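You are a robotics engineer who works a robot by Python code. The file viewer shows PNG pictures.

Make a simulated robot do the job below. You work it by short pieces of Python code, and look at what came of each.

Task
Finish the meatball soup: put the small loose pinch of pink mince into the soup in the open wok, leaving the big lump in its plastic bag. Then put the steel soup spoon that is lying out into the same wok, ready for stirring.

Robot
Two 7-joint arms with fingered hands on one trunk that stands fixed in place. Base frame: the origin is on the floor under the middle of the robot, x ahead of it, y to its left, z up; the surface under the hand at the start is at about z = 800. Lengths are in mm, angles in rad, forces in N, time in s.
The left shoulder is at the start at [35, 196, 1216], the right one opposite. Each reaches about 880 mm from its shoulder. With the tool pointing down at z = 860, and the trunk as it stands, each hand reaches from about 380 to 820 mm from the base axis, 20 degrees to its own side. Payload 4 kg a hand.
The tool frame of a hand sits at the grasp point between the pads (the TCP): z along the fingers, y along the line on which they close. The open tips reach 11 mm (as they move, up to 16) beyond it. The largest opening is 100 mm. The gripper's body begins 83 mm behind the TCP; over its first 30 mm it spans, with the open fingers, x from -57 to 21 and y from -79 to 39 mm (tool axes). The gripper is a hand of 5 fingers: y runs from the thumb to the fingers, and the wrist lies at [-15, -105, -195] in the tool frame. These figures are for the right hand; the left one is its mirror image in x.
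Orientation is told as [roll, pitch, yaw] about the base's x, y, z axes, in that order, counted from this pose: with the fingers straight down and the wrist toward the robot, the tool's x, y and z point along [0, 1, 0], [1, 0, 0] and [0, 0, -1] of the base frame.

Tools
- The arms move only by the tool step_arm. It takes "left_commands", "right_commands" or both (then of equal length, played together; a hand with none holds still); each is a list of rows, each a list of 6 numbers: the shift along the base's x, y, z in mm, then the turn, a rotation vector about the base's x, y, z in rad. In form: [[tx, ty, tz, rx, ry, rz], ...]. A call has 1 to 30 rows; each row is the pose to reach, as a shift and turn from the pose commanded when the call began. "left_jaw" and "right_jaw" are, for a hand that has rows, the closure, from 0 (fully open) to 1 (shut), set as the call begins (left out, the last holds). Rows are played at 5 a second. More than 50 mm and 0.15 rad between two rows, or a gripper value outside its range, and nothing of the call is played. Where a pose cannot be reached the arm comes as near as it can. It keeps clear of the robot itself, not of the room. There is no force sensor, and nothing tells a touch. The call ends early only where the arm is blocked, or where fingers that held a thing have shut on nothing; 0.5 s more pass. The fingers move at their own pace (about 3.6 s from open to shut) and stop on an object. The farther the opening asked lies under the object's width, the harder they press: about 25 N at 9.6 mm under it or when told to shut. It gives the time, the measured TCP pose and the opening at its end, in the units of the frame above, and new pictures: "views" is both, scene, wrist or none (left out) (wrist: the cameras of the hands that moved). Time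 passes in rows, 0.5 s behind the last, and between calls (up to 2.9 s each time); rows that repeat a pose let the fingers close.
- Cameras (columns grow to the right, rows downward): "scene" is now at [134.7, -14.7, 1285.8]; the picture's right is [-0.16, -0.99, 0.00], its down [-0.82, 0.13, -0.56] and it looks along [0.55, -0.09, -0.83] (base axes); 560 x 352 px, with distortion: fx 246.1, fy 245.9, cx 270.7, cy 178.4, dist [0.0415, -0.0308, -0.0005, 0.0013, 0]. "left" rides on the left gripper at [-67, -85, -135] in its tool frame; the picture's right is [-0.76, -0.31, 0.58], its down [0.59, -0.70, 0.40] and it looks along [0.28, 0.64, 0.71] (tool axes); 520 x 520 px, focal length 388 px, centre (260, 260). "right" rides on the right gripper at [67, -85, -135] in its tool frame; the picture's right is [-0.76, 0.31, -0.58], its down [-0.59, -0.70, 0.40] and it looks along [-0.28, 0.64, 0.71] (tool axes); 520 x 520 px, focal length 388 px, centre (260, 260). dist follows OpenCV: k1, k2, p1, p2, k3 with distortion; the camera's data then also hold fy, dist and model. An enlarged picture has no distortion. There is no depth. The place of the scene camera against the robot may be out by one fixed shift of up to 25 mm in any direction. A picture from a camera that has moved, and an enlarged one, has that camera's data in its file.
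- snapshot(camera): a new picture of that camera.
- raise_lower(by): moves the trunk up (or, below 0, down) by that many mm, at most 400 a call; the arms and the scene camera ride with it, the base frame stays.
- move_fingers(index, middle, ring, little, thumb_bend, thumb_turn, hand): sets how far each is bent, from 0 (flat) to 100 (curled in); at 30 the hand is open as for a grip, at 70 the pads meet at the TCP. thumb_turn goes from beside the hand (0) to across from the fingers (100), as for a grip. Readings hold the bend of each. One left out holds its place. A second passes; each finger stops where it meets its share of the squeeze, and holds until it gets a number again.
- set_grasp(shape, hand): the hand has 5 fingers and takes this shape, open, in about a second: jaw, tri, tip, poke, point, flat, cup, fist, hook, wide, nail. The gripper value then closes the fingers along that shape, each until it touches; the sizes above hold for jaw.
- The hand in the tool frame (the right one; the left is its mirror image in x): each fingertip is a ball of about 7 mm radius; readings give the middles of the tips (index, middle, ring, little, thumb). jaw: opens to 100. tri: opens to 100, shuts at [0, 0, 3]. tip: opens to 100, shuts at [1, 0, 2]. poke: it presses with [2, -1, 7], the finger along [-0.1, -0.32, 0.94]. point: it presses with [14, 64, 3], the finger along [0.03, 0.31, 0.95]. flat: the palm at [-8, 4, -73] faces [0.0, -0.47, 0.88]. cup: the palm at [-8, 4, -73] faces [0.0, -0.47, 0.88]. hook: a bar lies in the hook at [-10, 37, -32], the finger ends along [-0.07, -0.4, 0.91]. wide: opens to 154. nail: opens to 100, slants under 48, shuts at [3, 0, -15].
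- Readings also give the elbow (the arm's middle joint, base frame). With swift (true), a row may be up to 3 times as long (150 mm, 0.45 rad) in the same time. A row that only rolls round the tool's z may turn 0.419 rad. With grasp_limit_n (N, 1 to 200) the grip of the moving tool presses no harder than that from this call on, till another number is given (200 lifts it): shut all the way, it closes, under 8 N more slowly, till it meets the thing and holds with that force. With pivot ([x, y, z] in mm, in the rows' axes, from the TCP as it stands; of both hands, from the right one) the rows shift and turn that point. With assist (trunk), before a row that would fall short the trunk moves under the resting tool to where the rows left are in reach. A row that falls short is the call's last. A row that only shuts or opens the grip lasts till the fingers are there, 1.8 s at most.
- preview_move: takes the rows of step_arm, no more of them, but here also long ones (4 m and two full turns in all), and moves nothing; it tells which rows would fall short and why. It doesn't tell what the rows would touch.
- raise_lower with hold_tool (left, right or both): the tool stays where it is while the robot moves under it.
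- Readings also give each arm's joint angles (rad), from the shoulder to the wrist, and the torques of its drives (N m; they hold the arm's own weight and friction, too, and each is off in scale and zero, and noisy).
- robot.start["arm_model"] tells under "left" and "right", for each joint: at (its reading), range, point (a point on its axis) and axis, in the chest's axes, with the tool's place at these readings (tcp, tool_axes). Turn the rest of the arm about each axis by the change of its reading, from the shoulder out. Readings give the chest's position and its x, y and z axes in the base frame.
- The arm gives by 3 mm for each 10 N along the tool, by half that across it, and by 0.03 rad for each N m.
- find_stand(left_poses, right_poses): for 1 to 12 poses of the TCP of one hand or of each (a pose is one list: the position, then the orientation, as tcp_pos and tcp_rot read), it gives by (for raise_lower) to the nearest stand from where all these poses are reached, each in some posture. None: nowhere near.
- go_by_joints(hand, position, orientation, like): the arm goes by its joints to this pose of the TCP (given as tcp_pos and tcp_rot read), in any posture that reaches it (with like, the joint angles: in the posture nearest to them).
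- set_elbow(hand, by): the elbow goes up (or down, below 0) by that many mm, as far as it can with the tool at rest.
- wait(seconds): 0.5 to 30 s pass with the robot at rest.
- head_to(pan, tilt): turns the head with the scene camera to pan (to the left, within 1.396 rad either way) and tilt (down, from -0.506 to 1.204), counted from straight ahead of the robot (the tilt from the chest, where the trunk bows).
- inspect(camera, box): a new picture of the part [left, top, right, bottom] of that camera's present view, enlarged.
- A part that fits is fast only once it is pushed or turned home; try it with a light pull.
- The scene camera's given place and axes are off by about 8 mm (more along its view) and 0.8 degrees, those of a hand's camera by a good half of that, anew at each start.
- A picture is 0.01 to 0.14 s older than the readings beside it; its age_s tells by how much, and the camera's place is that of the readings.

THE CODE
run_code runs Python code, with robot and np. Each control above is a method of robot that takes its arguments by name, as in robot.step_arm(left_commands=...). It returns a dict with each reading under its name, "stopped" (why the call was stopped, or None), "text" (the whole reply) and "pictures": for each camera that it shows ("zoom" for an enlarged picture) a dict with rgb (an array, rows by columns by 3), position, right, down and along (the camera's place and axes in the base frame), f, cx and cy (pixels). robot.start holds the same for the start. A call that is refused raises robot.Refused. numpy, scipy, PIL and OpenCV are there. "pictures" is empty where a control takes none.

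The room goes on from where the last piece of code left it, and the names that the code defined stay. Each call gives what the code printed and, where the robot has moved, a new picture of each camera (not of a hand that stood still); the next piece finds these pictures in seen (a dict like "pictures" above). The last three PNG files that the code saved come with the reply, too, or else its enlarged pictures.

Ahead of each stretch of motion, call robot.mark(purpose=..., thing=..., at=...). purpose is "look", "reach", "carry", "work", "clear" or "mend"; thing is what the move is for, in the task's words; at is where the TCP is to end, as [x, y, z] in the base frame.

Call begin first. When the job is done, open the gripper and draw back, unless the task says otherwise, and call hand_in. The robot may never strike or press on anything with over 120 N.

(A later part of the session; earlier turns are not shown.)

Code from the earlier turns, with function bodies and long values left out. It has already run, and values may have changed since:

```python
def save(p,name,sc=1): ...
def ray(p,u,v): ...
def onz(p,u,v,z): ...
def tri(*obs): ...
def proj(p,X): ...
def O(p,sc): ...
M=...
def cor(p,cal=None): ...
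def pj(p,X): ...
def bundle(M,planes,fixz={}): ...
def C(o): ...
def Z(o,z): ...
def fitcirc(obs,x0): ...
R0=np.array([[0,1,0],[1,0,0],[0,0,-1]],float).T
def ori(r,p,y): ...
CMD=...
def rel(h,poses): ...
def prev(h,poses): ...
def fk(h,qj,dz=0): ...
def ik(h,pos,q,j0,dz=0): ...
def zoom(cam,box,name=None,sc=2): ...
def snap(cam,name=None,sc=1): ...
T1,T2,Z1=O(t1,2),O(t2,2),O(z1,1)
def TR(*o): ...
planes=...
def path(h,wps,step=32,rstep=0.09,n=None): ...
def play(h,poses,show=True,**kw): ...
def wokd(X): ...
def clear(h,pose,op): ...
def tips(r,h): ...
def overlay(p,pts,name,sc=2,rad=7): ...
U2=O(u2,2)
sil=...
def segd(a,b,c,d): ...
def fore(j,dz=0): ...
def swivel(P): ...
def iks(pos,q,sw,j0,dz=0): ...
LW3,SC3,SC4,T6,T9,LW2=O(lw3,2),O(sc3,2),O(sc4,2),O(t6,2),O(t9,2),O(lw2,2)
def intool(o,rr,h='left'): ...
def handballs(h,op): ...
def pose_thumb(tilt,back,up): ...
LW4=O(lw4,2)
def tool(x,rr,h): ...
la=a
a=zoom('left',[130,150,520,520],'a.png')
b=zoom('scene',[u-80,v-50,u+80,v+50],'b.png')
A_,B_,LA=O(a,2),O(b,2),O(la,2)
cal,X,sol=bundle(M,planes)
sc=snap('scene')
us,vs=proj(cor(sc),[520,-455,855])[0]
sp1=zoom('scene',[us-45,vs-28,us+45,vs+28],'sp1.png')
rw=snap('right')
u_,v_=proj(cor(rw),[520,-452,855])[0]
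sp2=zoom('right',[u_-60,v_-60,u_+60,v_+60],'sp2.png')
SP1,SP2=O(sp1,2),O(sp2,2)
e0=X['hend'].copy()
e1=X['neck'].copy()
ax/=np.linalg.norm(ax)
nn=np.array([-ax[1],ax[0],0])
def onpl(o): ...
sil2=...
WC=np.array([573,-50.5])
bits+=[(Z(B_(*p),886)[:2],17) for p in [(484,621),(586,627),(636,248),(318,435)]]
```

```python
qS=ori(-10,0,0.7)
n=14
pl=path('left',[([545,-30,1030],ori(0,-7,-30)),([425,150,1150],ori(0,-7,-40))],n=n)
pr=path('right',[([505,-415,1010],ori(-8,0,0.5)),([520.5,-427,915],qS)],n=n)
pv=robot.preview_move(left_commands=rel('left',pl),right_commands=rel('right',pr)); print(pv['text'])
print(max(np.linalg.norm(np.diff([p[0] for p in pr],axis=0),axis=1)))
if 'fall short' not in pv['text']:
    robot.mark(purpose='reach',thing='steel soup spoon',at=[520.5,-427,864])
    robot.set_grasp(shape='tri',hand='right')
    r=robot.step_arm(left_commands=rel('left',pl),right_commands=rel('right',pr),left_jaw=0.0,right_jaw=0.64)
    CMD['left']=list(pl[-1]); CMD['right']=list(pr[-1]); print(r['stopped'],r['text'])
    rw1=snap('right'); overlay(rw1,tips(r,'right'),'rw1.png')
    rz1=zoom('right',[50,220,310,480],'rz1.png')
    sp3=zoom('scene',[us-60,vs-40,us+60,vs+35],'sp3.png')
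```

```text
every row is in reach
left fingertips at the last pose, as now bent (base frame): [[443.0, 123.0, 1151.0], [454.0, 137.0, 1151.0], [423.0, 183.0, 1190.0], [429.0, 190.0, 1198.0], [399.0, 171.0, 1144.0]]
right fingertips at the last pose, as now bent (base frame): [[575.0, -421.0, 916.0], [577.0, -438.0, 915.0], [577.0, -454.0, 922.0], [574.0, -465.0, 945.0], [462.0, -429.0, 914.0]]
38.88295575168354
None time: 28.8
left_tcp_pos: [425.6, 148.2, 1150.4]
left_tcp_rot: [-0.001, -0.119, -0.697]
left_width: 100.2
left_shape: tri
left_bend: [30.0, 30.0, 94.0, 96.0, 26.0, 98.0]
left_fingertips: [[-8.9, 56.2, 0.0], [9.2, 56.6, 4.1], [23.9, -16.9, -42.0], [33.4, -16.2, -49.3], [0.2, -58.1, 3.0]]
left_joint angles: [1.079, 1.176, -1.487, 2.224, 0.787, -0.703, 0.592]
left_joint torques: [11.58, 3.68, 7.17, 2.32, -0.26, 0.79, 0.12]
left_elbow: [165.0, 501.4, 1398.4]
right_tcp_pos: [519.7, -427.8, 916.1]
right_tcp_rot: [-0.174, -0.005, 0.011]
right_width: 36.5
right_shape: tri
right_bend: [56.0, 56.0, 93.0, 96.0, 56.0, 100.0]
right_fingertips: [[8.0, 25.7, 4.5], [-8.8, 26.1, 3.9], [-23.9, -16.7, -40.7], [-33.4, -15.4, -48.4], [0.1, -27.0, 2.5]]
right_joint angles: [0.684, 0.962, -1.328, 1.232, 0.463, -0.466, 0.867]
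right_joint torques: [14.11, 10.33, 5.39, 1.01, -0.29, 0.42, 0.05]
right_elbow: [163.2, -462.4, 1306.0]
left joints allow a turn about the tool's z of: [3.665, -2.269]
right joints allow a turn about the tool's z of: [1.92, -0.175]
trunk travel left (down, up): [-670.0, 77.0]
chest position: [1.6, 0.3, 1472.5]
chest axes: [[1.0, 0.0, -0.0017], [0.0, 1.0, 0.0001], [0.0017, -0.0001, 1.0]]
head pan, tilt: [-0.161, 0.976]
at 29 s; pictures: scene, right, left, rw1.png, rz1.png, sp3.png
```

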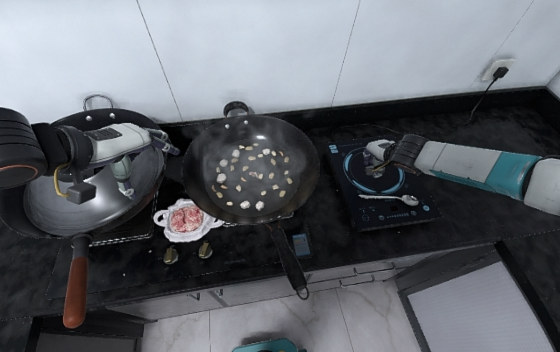

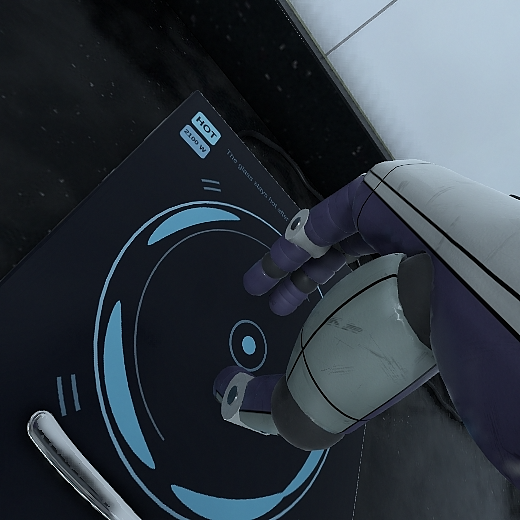

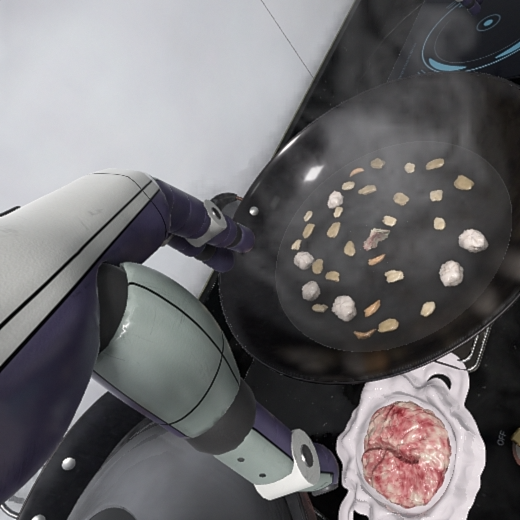

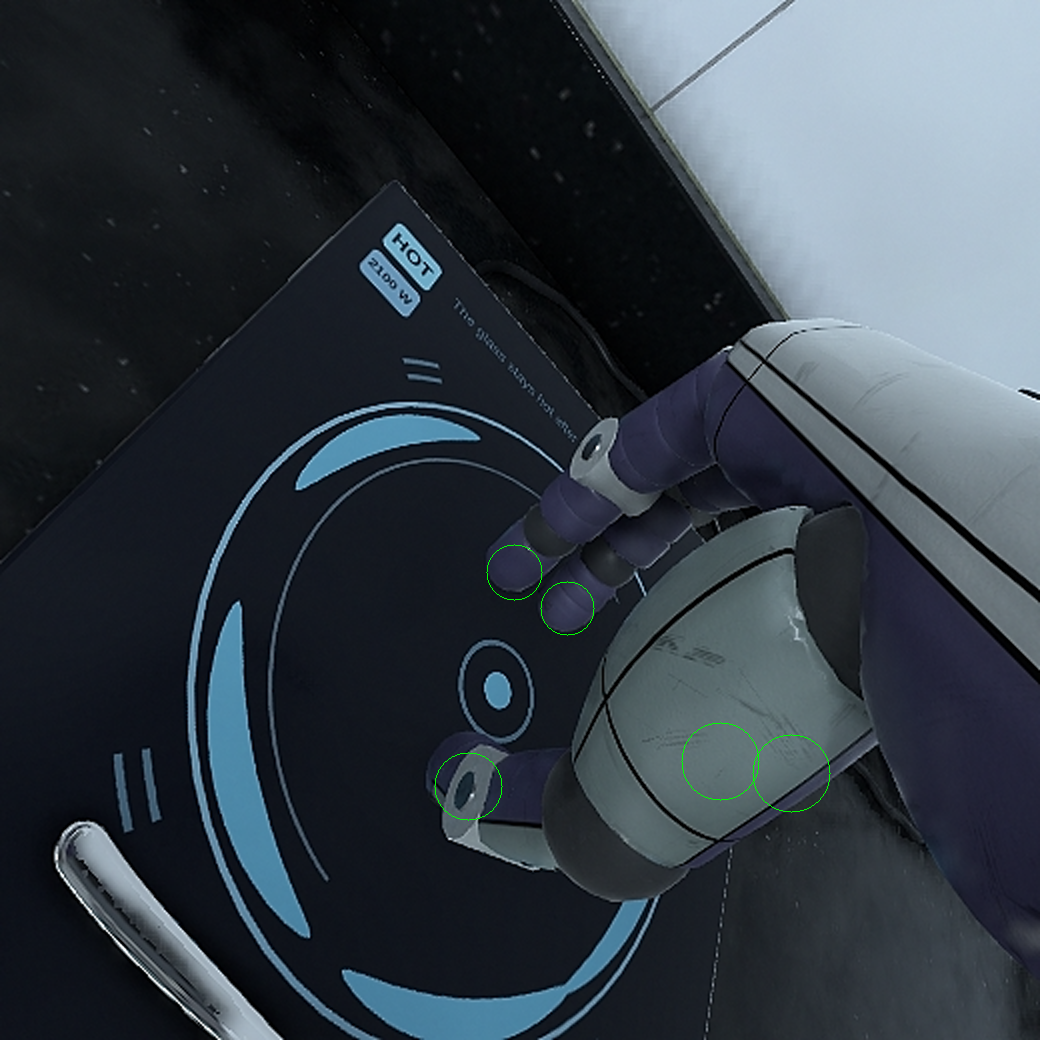

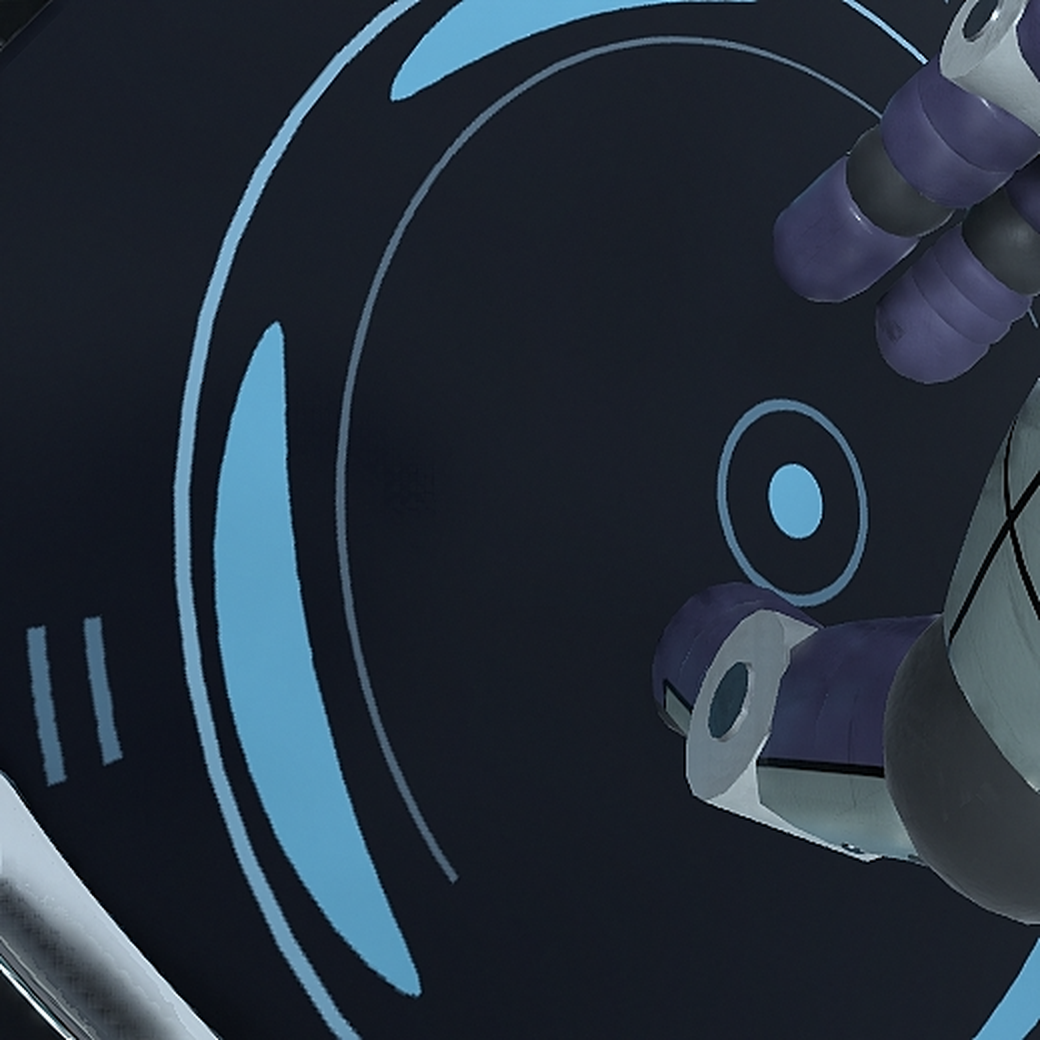

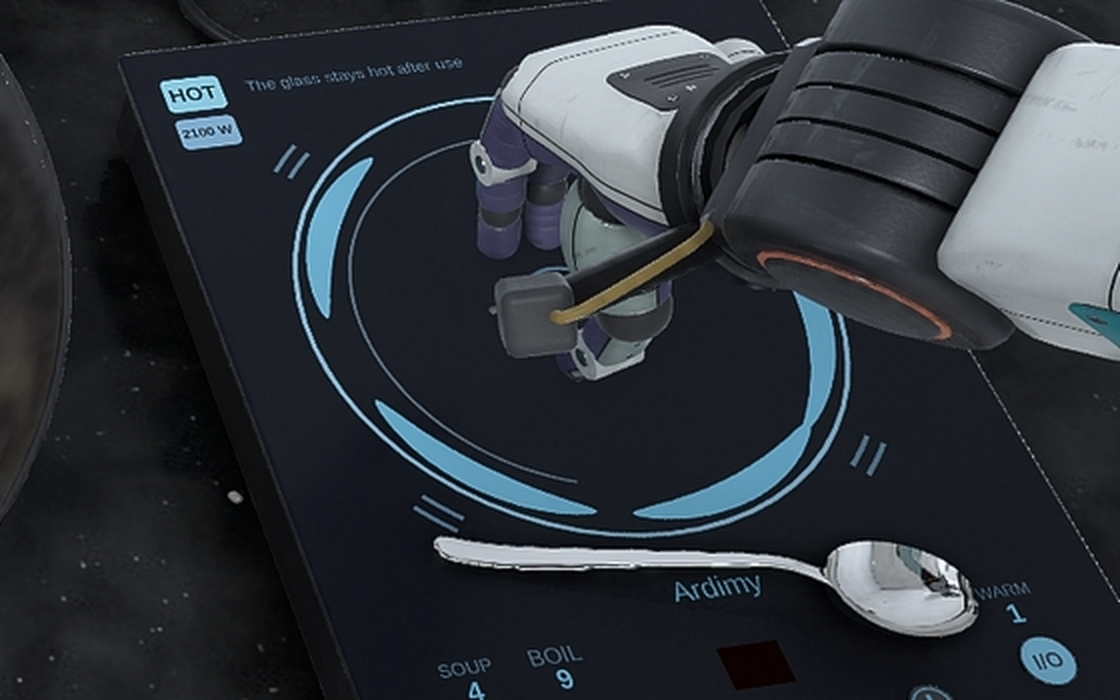

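```python
RZ1,SP3,RW1=O(rz1,2),O(sp3,2),O(rw1,2)
M['dot']+= [SP1(568,254),SP2(667,423),RZ1(795,501)]
M['arc1']=[SP1(247,277),SP2(289,143),RZ1(392,100),SP3(329,319)]
M['arc2']=[SP1(608,536),SP2(353,799),RZ1(418,996),SP3(597,512)]
M['thin']=[SP1(581,495),SP2(376,723),RZ1(456,881),SP3(578,482)]
M['arc4']=[RZ1(278,322),SP3(376,400)]
M['hot'].append(RW1(412,257))
planes[1]+=['arc1','arc2','thin','arc4']
cal,X,sol=bundle(M,planes); CAL=cal
print({k:(v*[1,1,1,1e3,1e3,1e3]) for k,v in cal.items()},sol.cost,len(sol.fun))
for k in ('rivL','A','dot','arc2','crumb1','LO'): print(k,X[k],TR(*M[k])[1])
print('hend',TR(SP3(434,546),RW1(64,830)),'neck',Z(SP3(828,574),864))
sc=snap('scene'); us2,vs2=proj(cor(sc),[435,-475,855])[0]
sp4=zoom('scene',[us2-45,vs2-24,us2+45,vs2+32],'sp4.png')
rz2=zoom('right',[0,350,170,520],'rz2.png')
save(sc,'sc.png',2)
```

```text
{'scene': array([14.95,  3.32, -5.71,  0.42,  8.37, -8.28]), 'right': array([-1.85,  0.42, -2.12,  5.72,  4.17,  0.57]), 'left': array([-0.42, -3.05, -6.37, -4.95,  2.16, -3.4 ])} 29.115382001033442 339
rivL [756.16  13.91 932.91] [0.4, 0.2, 0.2, 0.4, 0.2]
A [695.84 -25.58 884.91] [0.2, 0.3, 0.0, 0.5]
dot [ 556.28 -471.8   849.76] [0.2, 0.6, 0.2, 0.1, 0.7, 0.2]
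arc2 [ 466.76 -446.36  849.61] [0.1, 0.5, 0.1, 0.3]
crumb1 [ 520.33 -341.94  799.51] [0.1, 0.1, 0.0]
LO [336.4  129.76 809.32] [0.4, 0.0, 0.2, 0.1]
hend (array([ 460.21, -381.68,  854.01]), [0.0, 0.0]) neck [ 424.16 -506.28  864.  ]
at 29 s; pictures: sp4.png, rz2.png, sc.png
```

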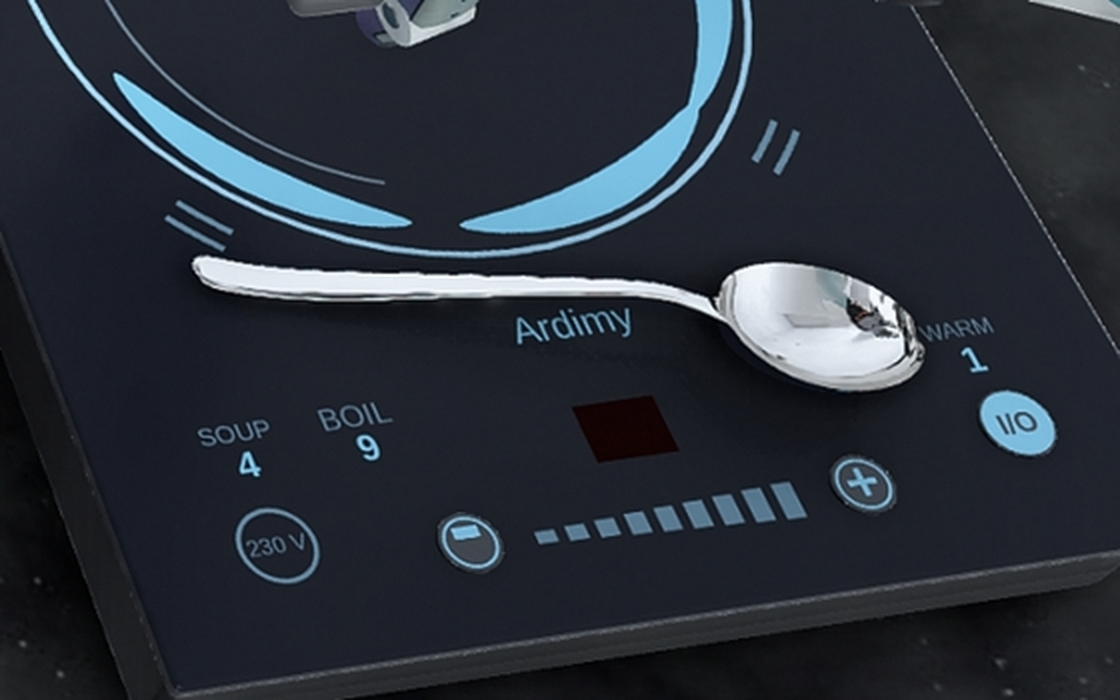

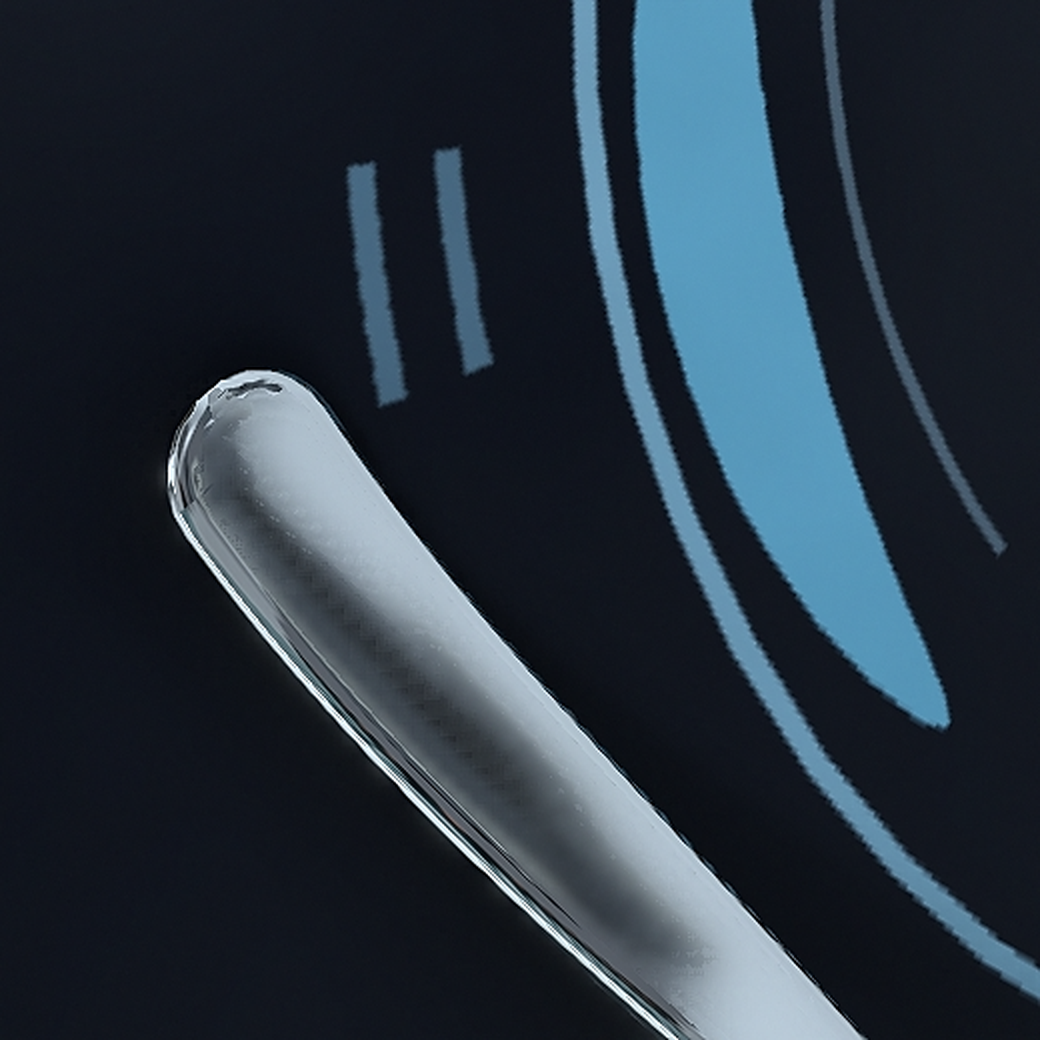

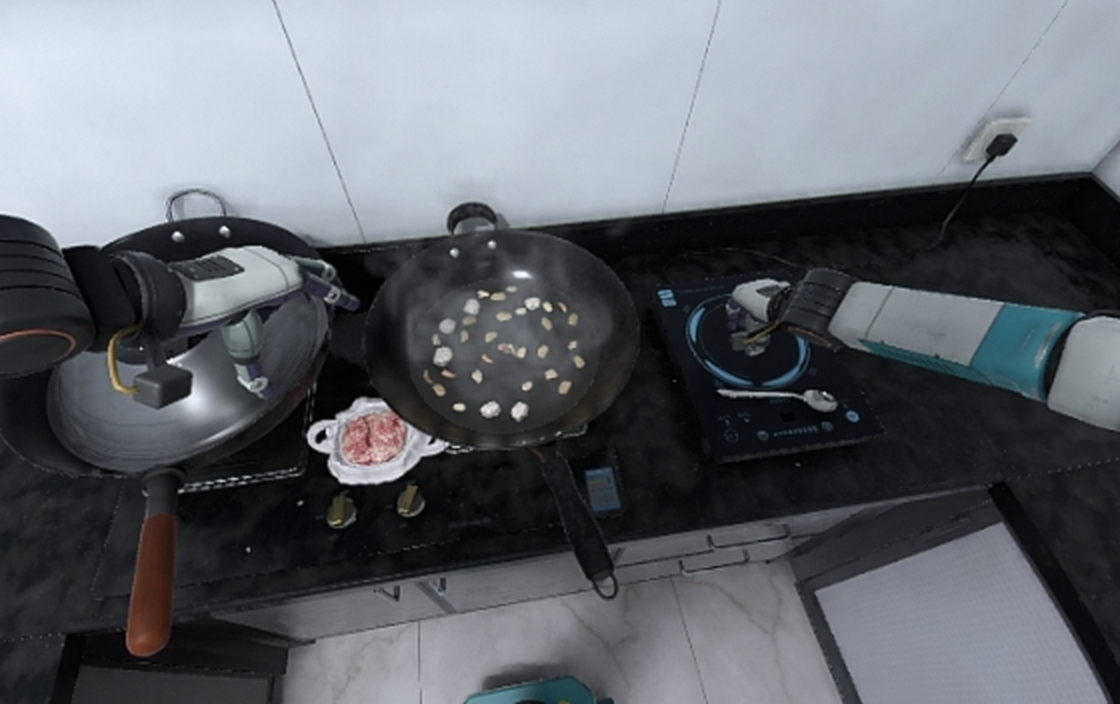

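```python
SP4,RZ2=O(sp4,2),O(rz2,2)
e0=TR(SP4(193,266),RZ2(208,392))[0]; e1=Z(SP4(821,326),863.5); print(e0,e1,Z(SP4(720,310),864),'minus',Z(SP4(470,542),851))
ax=(e1-e0)*[1,1,0]; ax/=np.linalg.norm(ax); nn=np.array([-ax[1],ax[0],0]); yawS=np.degrees(np.arctan2(ax[0],-ax[1])); print(yawS)
print(np.array([onpl(SP4(*a)) for a in [(193,266),(250,278),(320,285),(400,286),(480,286),(560,287),(630,289),(680,297),(720,310),(922,350)]]).tolist())
print(np.array([onpl(RZ2(*a)) for a in [(208,392),(350,600),(520,800),(770,1038)]]).tolist())
qS=ori(-10,0,yawS); RS=qS.as_matrix()@R0
g=e0+ax*68; g[2]=861.3
pS=g-RS@[0,0,3.5]; print(pS,[pS+RS@t for t in ([8,25.7,4.5],[-8.8,26,3.9],[0,-27,2.5])])
pp=path('right',[(pS+[14,4,40],ori(-10,0,yawS+2)),(pS+[0,0,18],qS),(pS,qS)],step=17)
pv=prev('right',pp)
if 'fall short' not in pv['text']:
    robot.mark(purpose='reach',thing='steel soup spoon',at=pS.tolist())
    r=play('right',pp,grasp_limit_n=14)
    rz3=zoom('right',[50,200,330,480],'rz3.png')
    sp5=zoom('scene',[us2-45,vs2-24,us2+45,vs2+32],'sp5.png')
```

```text
[ 460.79 -381.88  854.63] [ 415.35 -529.22  863.5 ] [ 423.39 -505.47  864.  ] minus [ 377.09 -423.62  851.  ]
-17.13898823154205
[[-0.1, 854.7], [15.2, 852.3], [32.8, 853.2], [51.6, 857.5], [70.0, 862.2], [88.3, 866.4], [104.4, 869.5], [117.1, 868.7], [128.6, 865.1], [181.6, 858.2]]
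[[0.1, 854.5], [18.6, 848.7], [37.5, 849.3], [59.2, 859.3]]
[ 440.93 -446.28  864.75] [array([ 467.58, -447.07,  858.93]), array([ 463.02, -462.87,  862.43]), array([ 415.  , -438.74,  862.28])]
every row is in reach
right fingertips at the last pose, as now bent (base frame): [[466.0, -447.0, 861.0], [462.0, -463.0, 864.0], [419.0, -457.0, 911.0], [418.0, -465.0, 919.0], [415.0, -439.0, 863.0]]
time: 30.8
right_tcp_pos: [440.7, -445.9, 866.1]
right_tcp_rot: [-0.173, 0.001, -0.297]
right_width: 36.5
right_shape: tri
right_bend: [56.0, 56.0, 93.0, 96.0, 56.0, 100.0]
right_fingertips: [[8.0, 25.7, 4.5], [-8.8, 26.1, 3.9], [-23.9, -16.7, -40.7], [-33.4, -15.4, -48.4], [0.1, -27.0, 2.5]]
right_joint angles: [0.429, 0.96, -1.18, 1.299, 0.131, -0.646, 1.349]
right_joint torques: [10.62, 12.16, 5.34, 1.92, -0.64, 0.0, 0.14]
right_elbow: [119.0, -462.4, 1279.1]
right joints allow a turn about the tool's z of: [1.92, -0.524]
trunk travel left (down, up): [-670.0, 77.0]
chest position: [0.7, 1.1, 1473.3]
chest axes: [[1.0, 0.0, -0.0017], [0.0, 1.0, 0.0], [0.0017, 0.0, 1.0]]
head pan, tilt: [-0.161, 0.976]
at 31 s; pictures: scene, right, rz3.png, sp5.png
```

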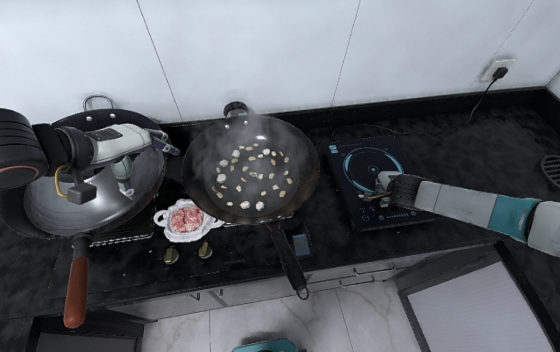

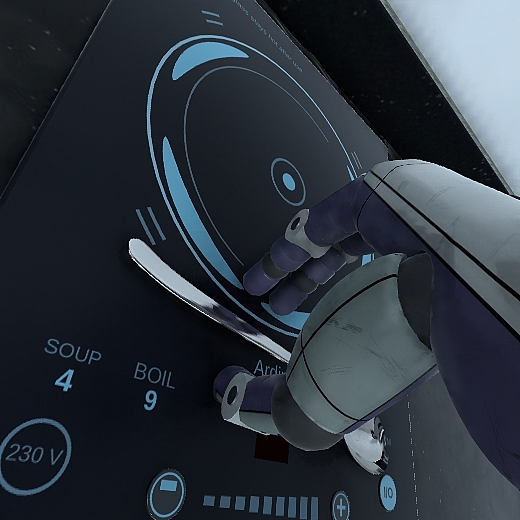

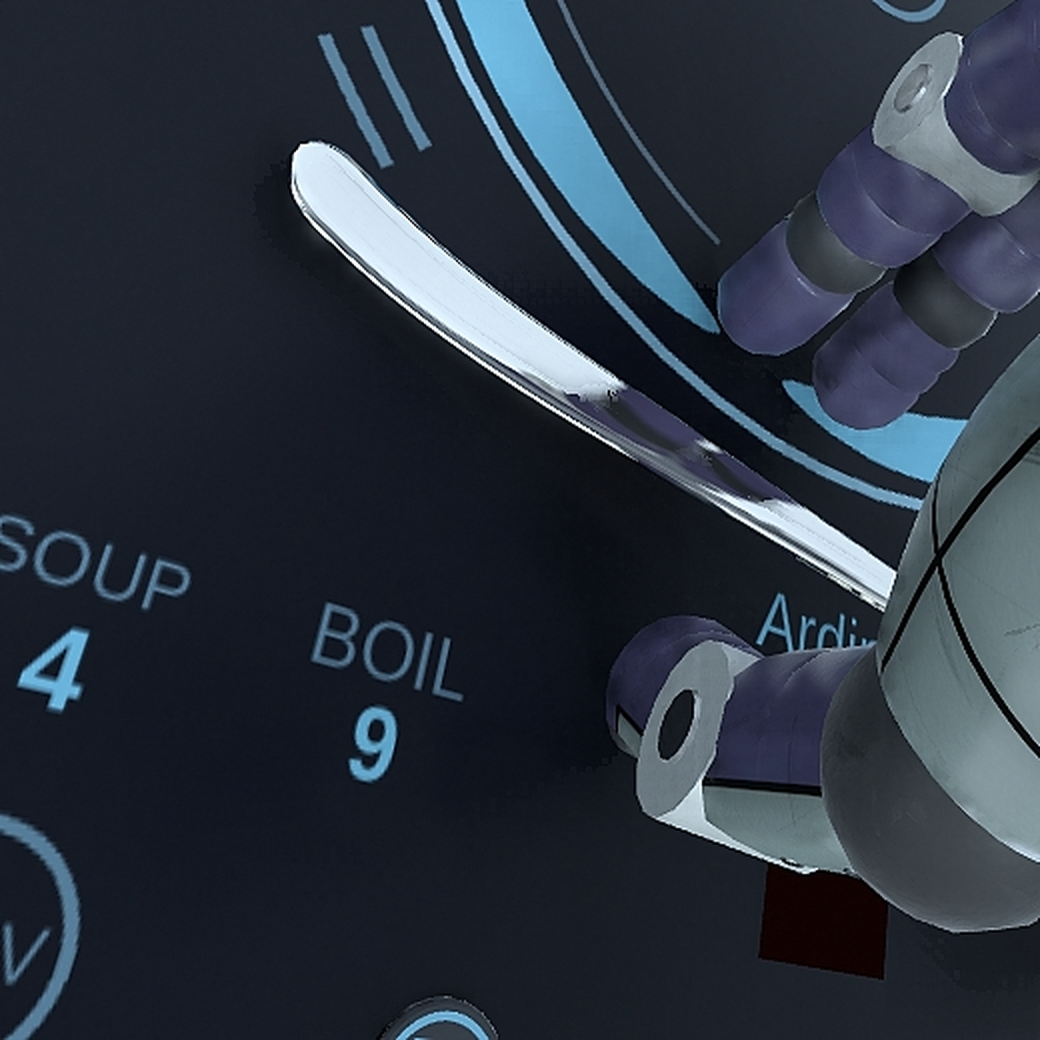

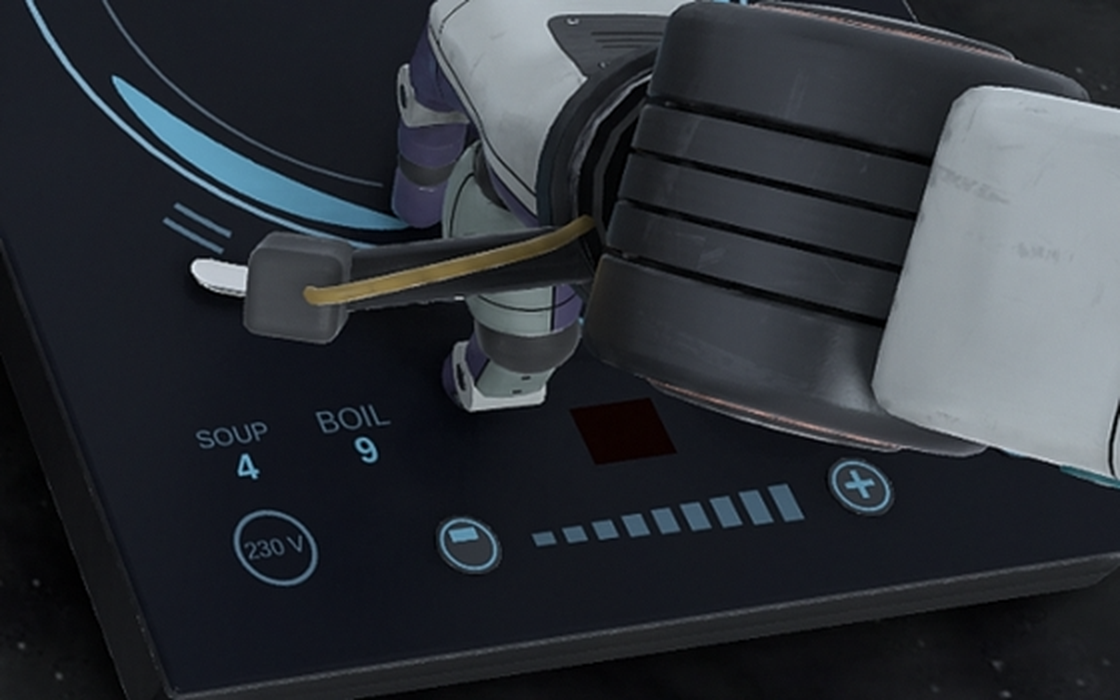

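```python
RZ3=O(rz3,2)
pz=TR(RZ3(718,243),*M['thin']); print(pz,TR(RZ3(718,243),RZ1(456,881)),TR(RZ3(300,147),SP4(193,266),RZ2(208,392)))
print(np.array([onpl(RZ3(*a)) for a in [(300,147),(450,300),(600,405),(700,465),(800,530),(885,585)]]).tolist())
print(tips(r,'right'))
assert abs(pz[0][2]-850)<1.5
pS2=pS+[0,0,-2.2]
r=play('right',[(pS+[0,0,-1.3],qS)]+[(pS2,qS)]*6,right_jaw=1.0,grasp_limit_n=14)
rG=r
rz4=zoom('right',[50,200,400,500],'rz4.png')
```

```text
(array([ 480.46, -445.29,  847.66]), [0.6, 0.6, 0.4, 0.2, 0.4]) (array([ 480.86, -446.13,  846.11]), [0.2, 0.2]) (array([ 461.06, -382.47,  852.97]), [0.5, 0.5, 0.1])
[[0.7, 852.8], [25.0, 849.2], [46.3, 853.0], [59.9, 857.3], [74.7, 860.9], [87.8, 864.2]]
[[ 467.35 -446.62  860.26]
 [ 462.92 -462.47  863.75]
 [ 419.93 -456.84  910.32]
 [ 418.83 -464.9   919.54]
 [ 414.78 -438.31  863.65]]
Traceback (most recent call last):
  File "code37", line 6, in <module>
    assert abs(pz[0][2]-850)<1.5
           ^^^^^^^^^^^^^^^^^^^^^
AssertionError
at 31 s; pictures: none, as the robot has not moved
```

```python
pS2=pS+[0,0,-3.4]
robot.mark(purpose='reach',thing='steel soup spoon',at=pS2.tolist())
r=play('right',[(pS+[0,0,-2.4],qS)]+[(pS2,qS)]*6,right_jaw=1.0,grasp_limit_n=14)
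rG=r; print(tips(r,'right'))
rz4=zoom('right',[50,200,400,500],'rz4.png')
```

```text
time: 32.7
right_tcp_pos: [440.6, -447.0, 865.2]
right_tcp_rot: [-0.173, -0.001, -0.298]
right_width: 8.1
right_shape: tri
right_bend: [67.0, 69.0, 93.0, 96.0, 65.0, 100.0]
right_fingertips: [[7.9, 11.5, 3.1], [-8.6, 7.9, 3.6], [-23.9, -16.7, -40.7], [-33.4, -15.4, -48.4], [-0.8, -13.9, 3.5]]
right_joint angles: [0.424, 0.958, -1.176, 1.293, 0.124, -0.642, 1.354]
right_joint torques: [9.02, 11.17, 4.72, 0.7, -0.61, -0.08, 0.1]
right_elbow: [120.5, -459.2, 1277.3]
right joints allow a turn about the tool's z of: [1.92, -0.524]
trunk travel left (down, up): [-670.0, 77.0]
chest position: [0.6, 1.2, 1473.3]
chest axes: [[1.0, 0.0, -0.0016], [0.0, 1.0, -0.0001], [0.0016, 0.0001, 1.0]]
head pan, tilt: [-0.161, 0.976]
[[ 453.73 -443.45  860.8 ]
 [ 445.48 -458.01  863.14]
 [ 419.74 -457.89  909.39]
 [ 418.61 -465.95  918.61]
 [ 426.91 -444.25  861.88]]
at 33 s; pictures: scene, right, rz4.png
```

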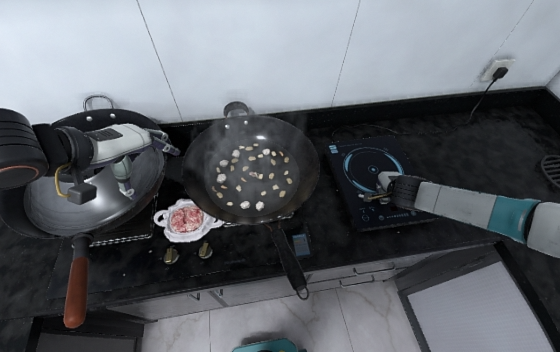

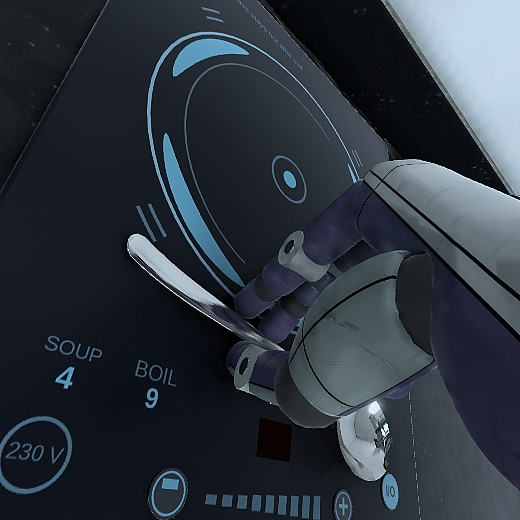

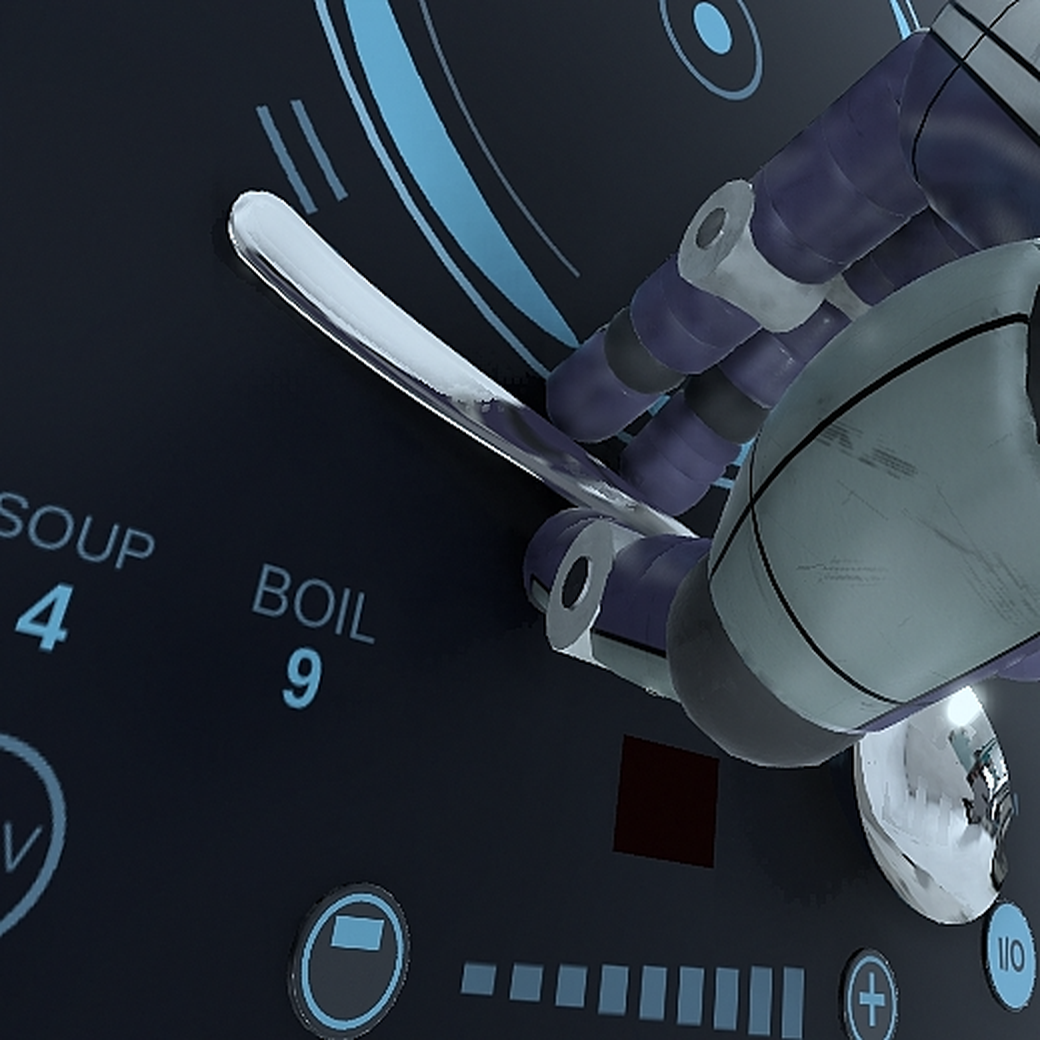

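```python
robot.mark(purpose='carry',thing='steel soup spoon',at=[440,-32,912])
rows=[(pS2+d,qS) for d in ([0,0,7],[0,0,15],[0,0,25],[1,1,38],[3,3,52],[5,6,64])]
r=play('right',rows)
rz5=zoom('right',[50,200,400,500],'rz5.png')
sc=snap('scene'); u,v=proj(cor(sc),r['right_tcp_pos'])[0]
sp6=zoom('scene',[u-50,v-35,u+65,v+40],'sp6.png')
```

```text
time: 34.4
right_tcp_pos: [444.4, -441.0, 928.6]
right_tcp_rot: [-0.173, -0.001, -0.298]
right_width: 0.1
right_shape: tri
right_bend: [71.0, 71.0, 94.0, 96.0, 70.0, 100.0]
right_fingertips: [[9.1, 4.8, 1.2], [-9.2, 2.4, 4.2], [-23.9, -16.7, -40.7], [-32.8, -15.9, -48.8], [1.5, -5.8, 3.2]]
right_joint angles: [0.457, 1.084, -1.15, 1.525, 0.229, -0.775, 1.292]
right_joint torques: [11.26, 11.99, 5.89, 1.6, -0.5, 0.07, 0.05]
right_elbow: [110.1, -486.1, 1314.1]
right joints allow a turn about the tool's z of: [2.443, -0.524]
trunk travel left (down, up): [-670.0, 77.0]
chest position: [0.7, 1.2, 1473.3]
chest axes: [[1.0, 0.0, -0.0017], [0.0, 1.0, 0.0], [0.0017, 0.0, 1.0]]
head pan, tilt: [-0.161, 0.976]
at 34 s; pictures: scene, right, rz5.png, sp6.png
```

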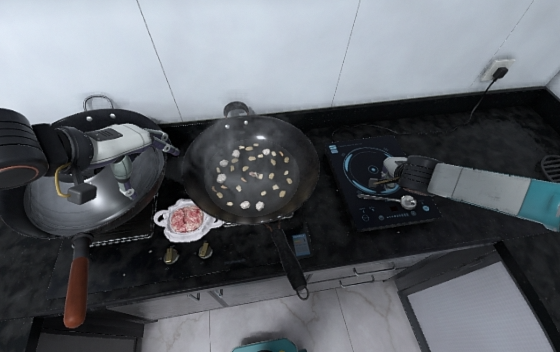

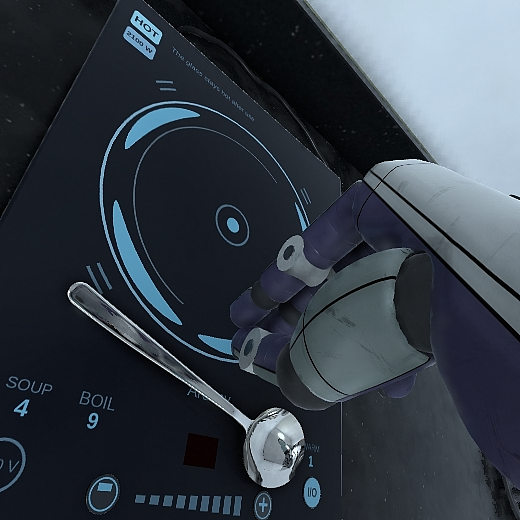

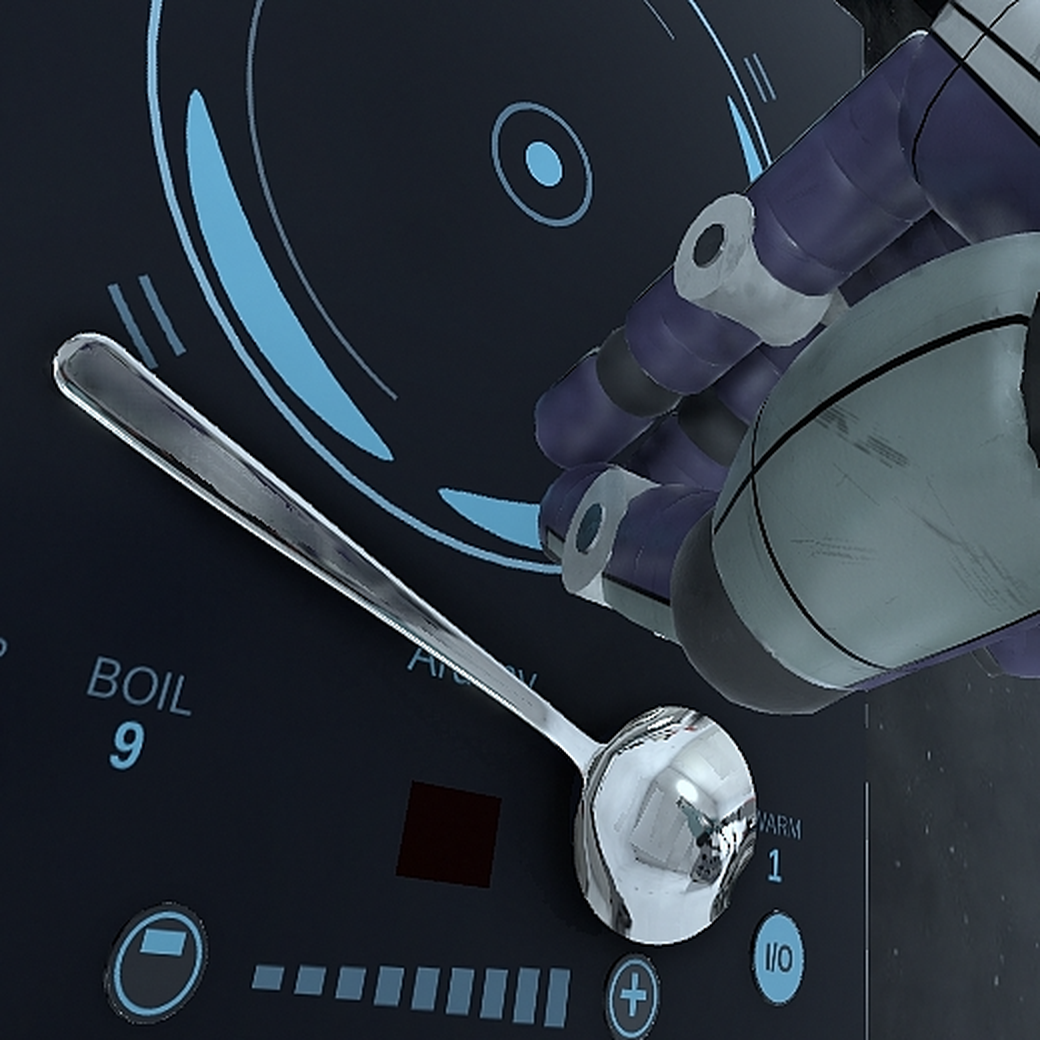

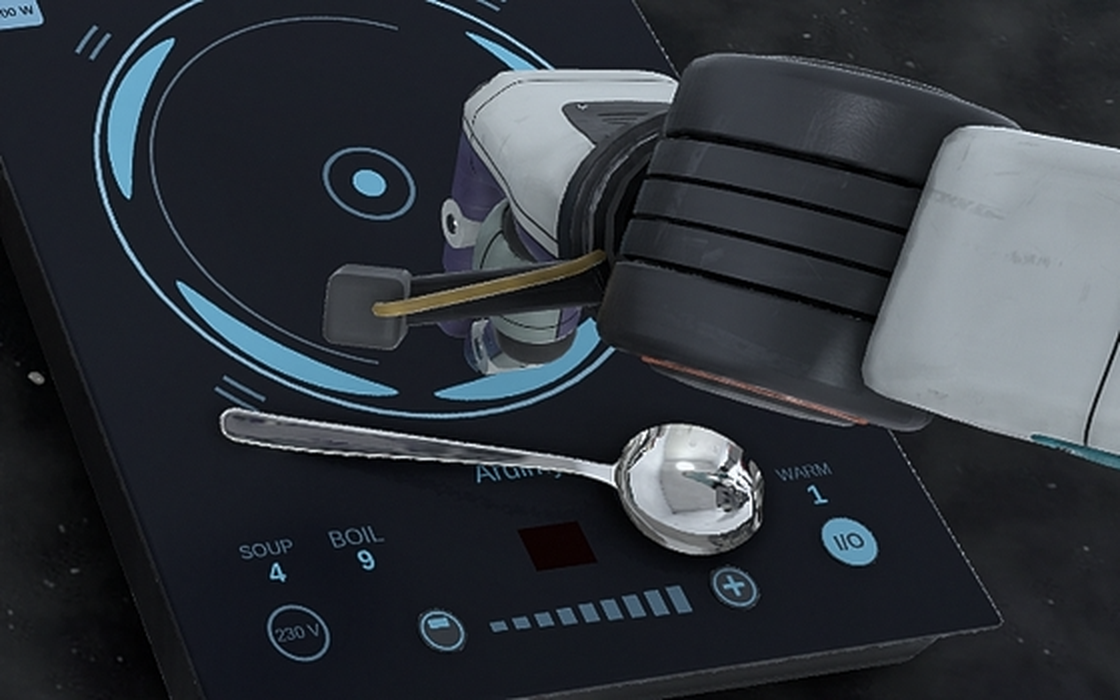

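```python
rz6=zoom('right',[50,200,400,500],'rz6.png')
sp7=zoom('scene',[us2-45,vs2-24,us2+45,vs2+32],'sp7.png')
RZ4,RZ5=O(rz4,2),O(rz5,2)
F={'thin':X['thin'],'arc3':Z(RZ5(439,491),849.7)}
obs={'thin':[RZ3(718,243),RZ4(578,276),RZ5(396,399),RZ1(456,881),SP4(385,183)],
'dTL':[None,RZ4(624,736),RZ5(412,781),None,SP4(572,407)],
'dBL':[RZ3(759,958),RZ4(613,851),RZ5(396,876),None,SP4(598,463)],
'dBR':[RZ3(884,979),RZ4(714,868),RZ5(490,888),None,SP4(680,451)],
'tick':[RZ3(325,35),RZ4(262,107),RZ5(113,285),RZ1(36,627),SP4(167,217)],
'tick2':[RZ3(424,148),RZ4(342,198),RZ5(181,354),RZ1(112,762),SP4(231,233)],
'L':[RZ3(463,699),RZ4(375,641),RZ5(191,714),None,SP4(392,421)]}
Xp={k:Z(o[4],849.7) for k,o in obs.items()}
for i,nm in enumerate(['rz3','rz4','rz5','rz1']):
    A=np.zeros((3,3));bb=np.zeros(3)
    for k,o in obs.items():
        if o[i] is None: continue
        p,d=ray(*C(o[i])); Mx=np.eye(3)-np.outer(d,d); A+=Mx; bb+=Mx@(Xp[k]-p)
    print(nm,'camera offset against the plate model',np.linalg.solve(A,bb))
overlay(rz4,tips(rG,'right'),'o4.png')
```

```text
rz3 camera offset against the plate model [0.71 0.21 1.28]
rz4 camera offset against the plate model [ 0.25  0.79 -0.99]
rz5 camera offset against the plate model [-0.39  0.37  0.68]
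rz1 camera offset against the plate model [ 0.5  -0.51 -1.25]
at 34 s; pictures: rz6.png, sp7.png, o4.png
```

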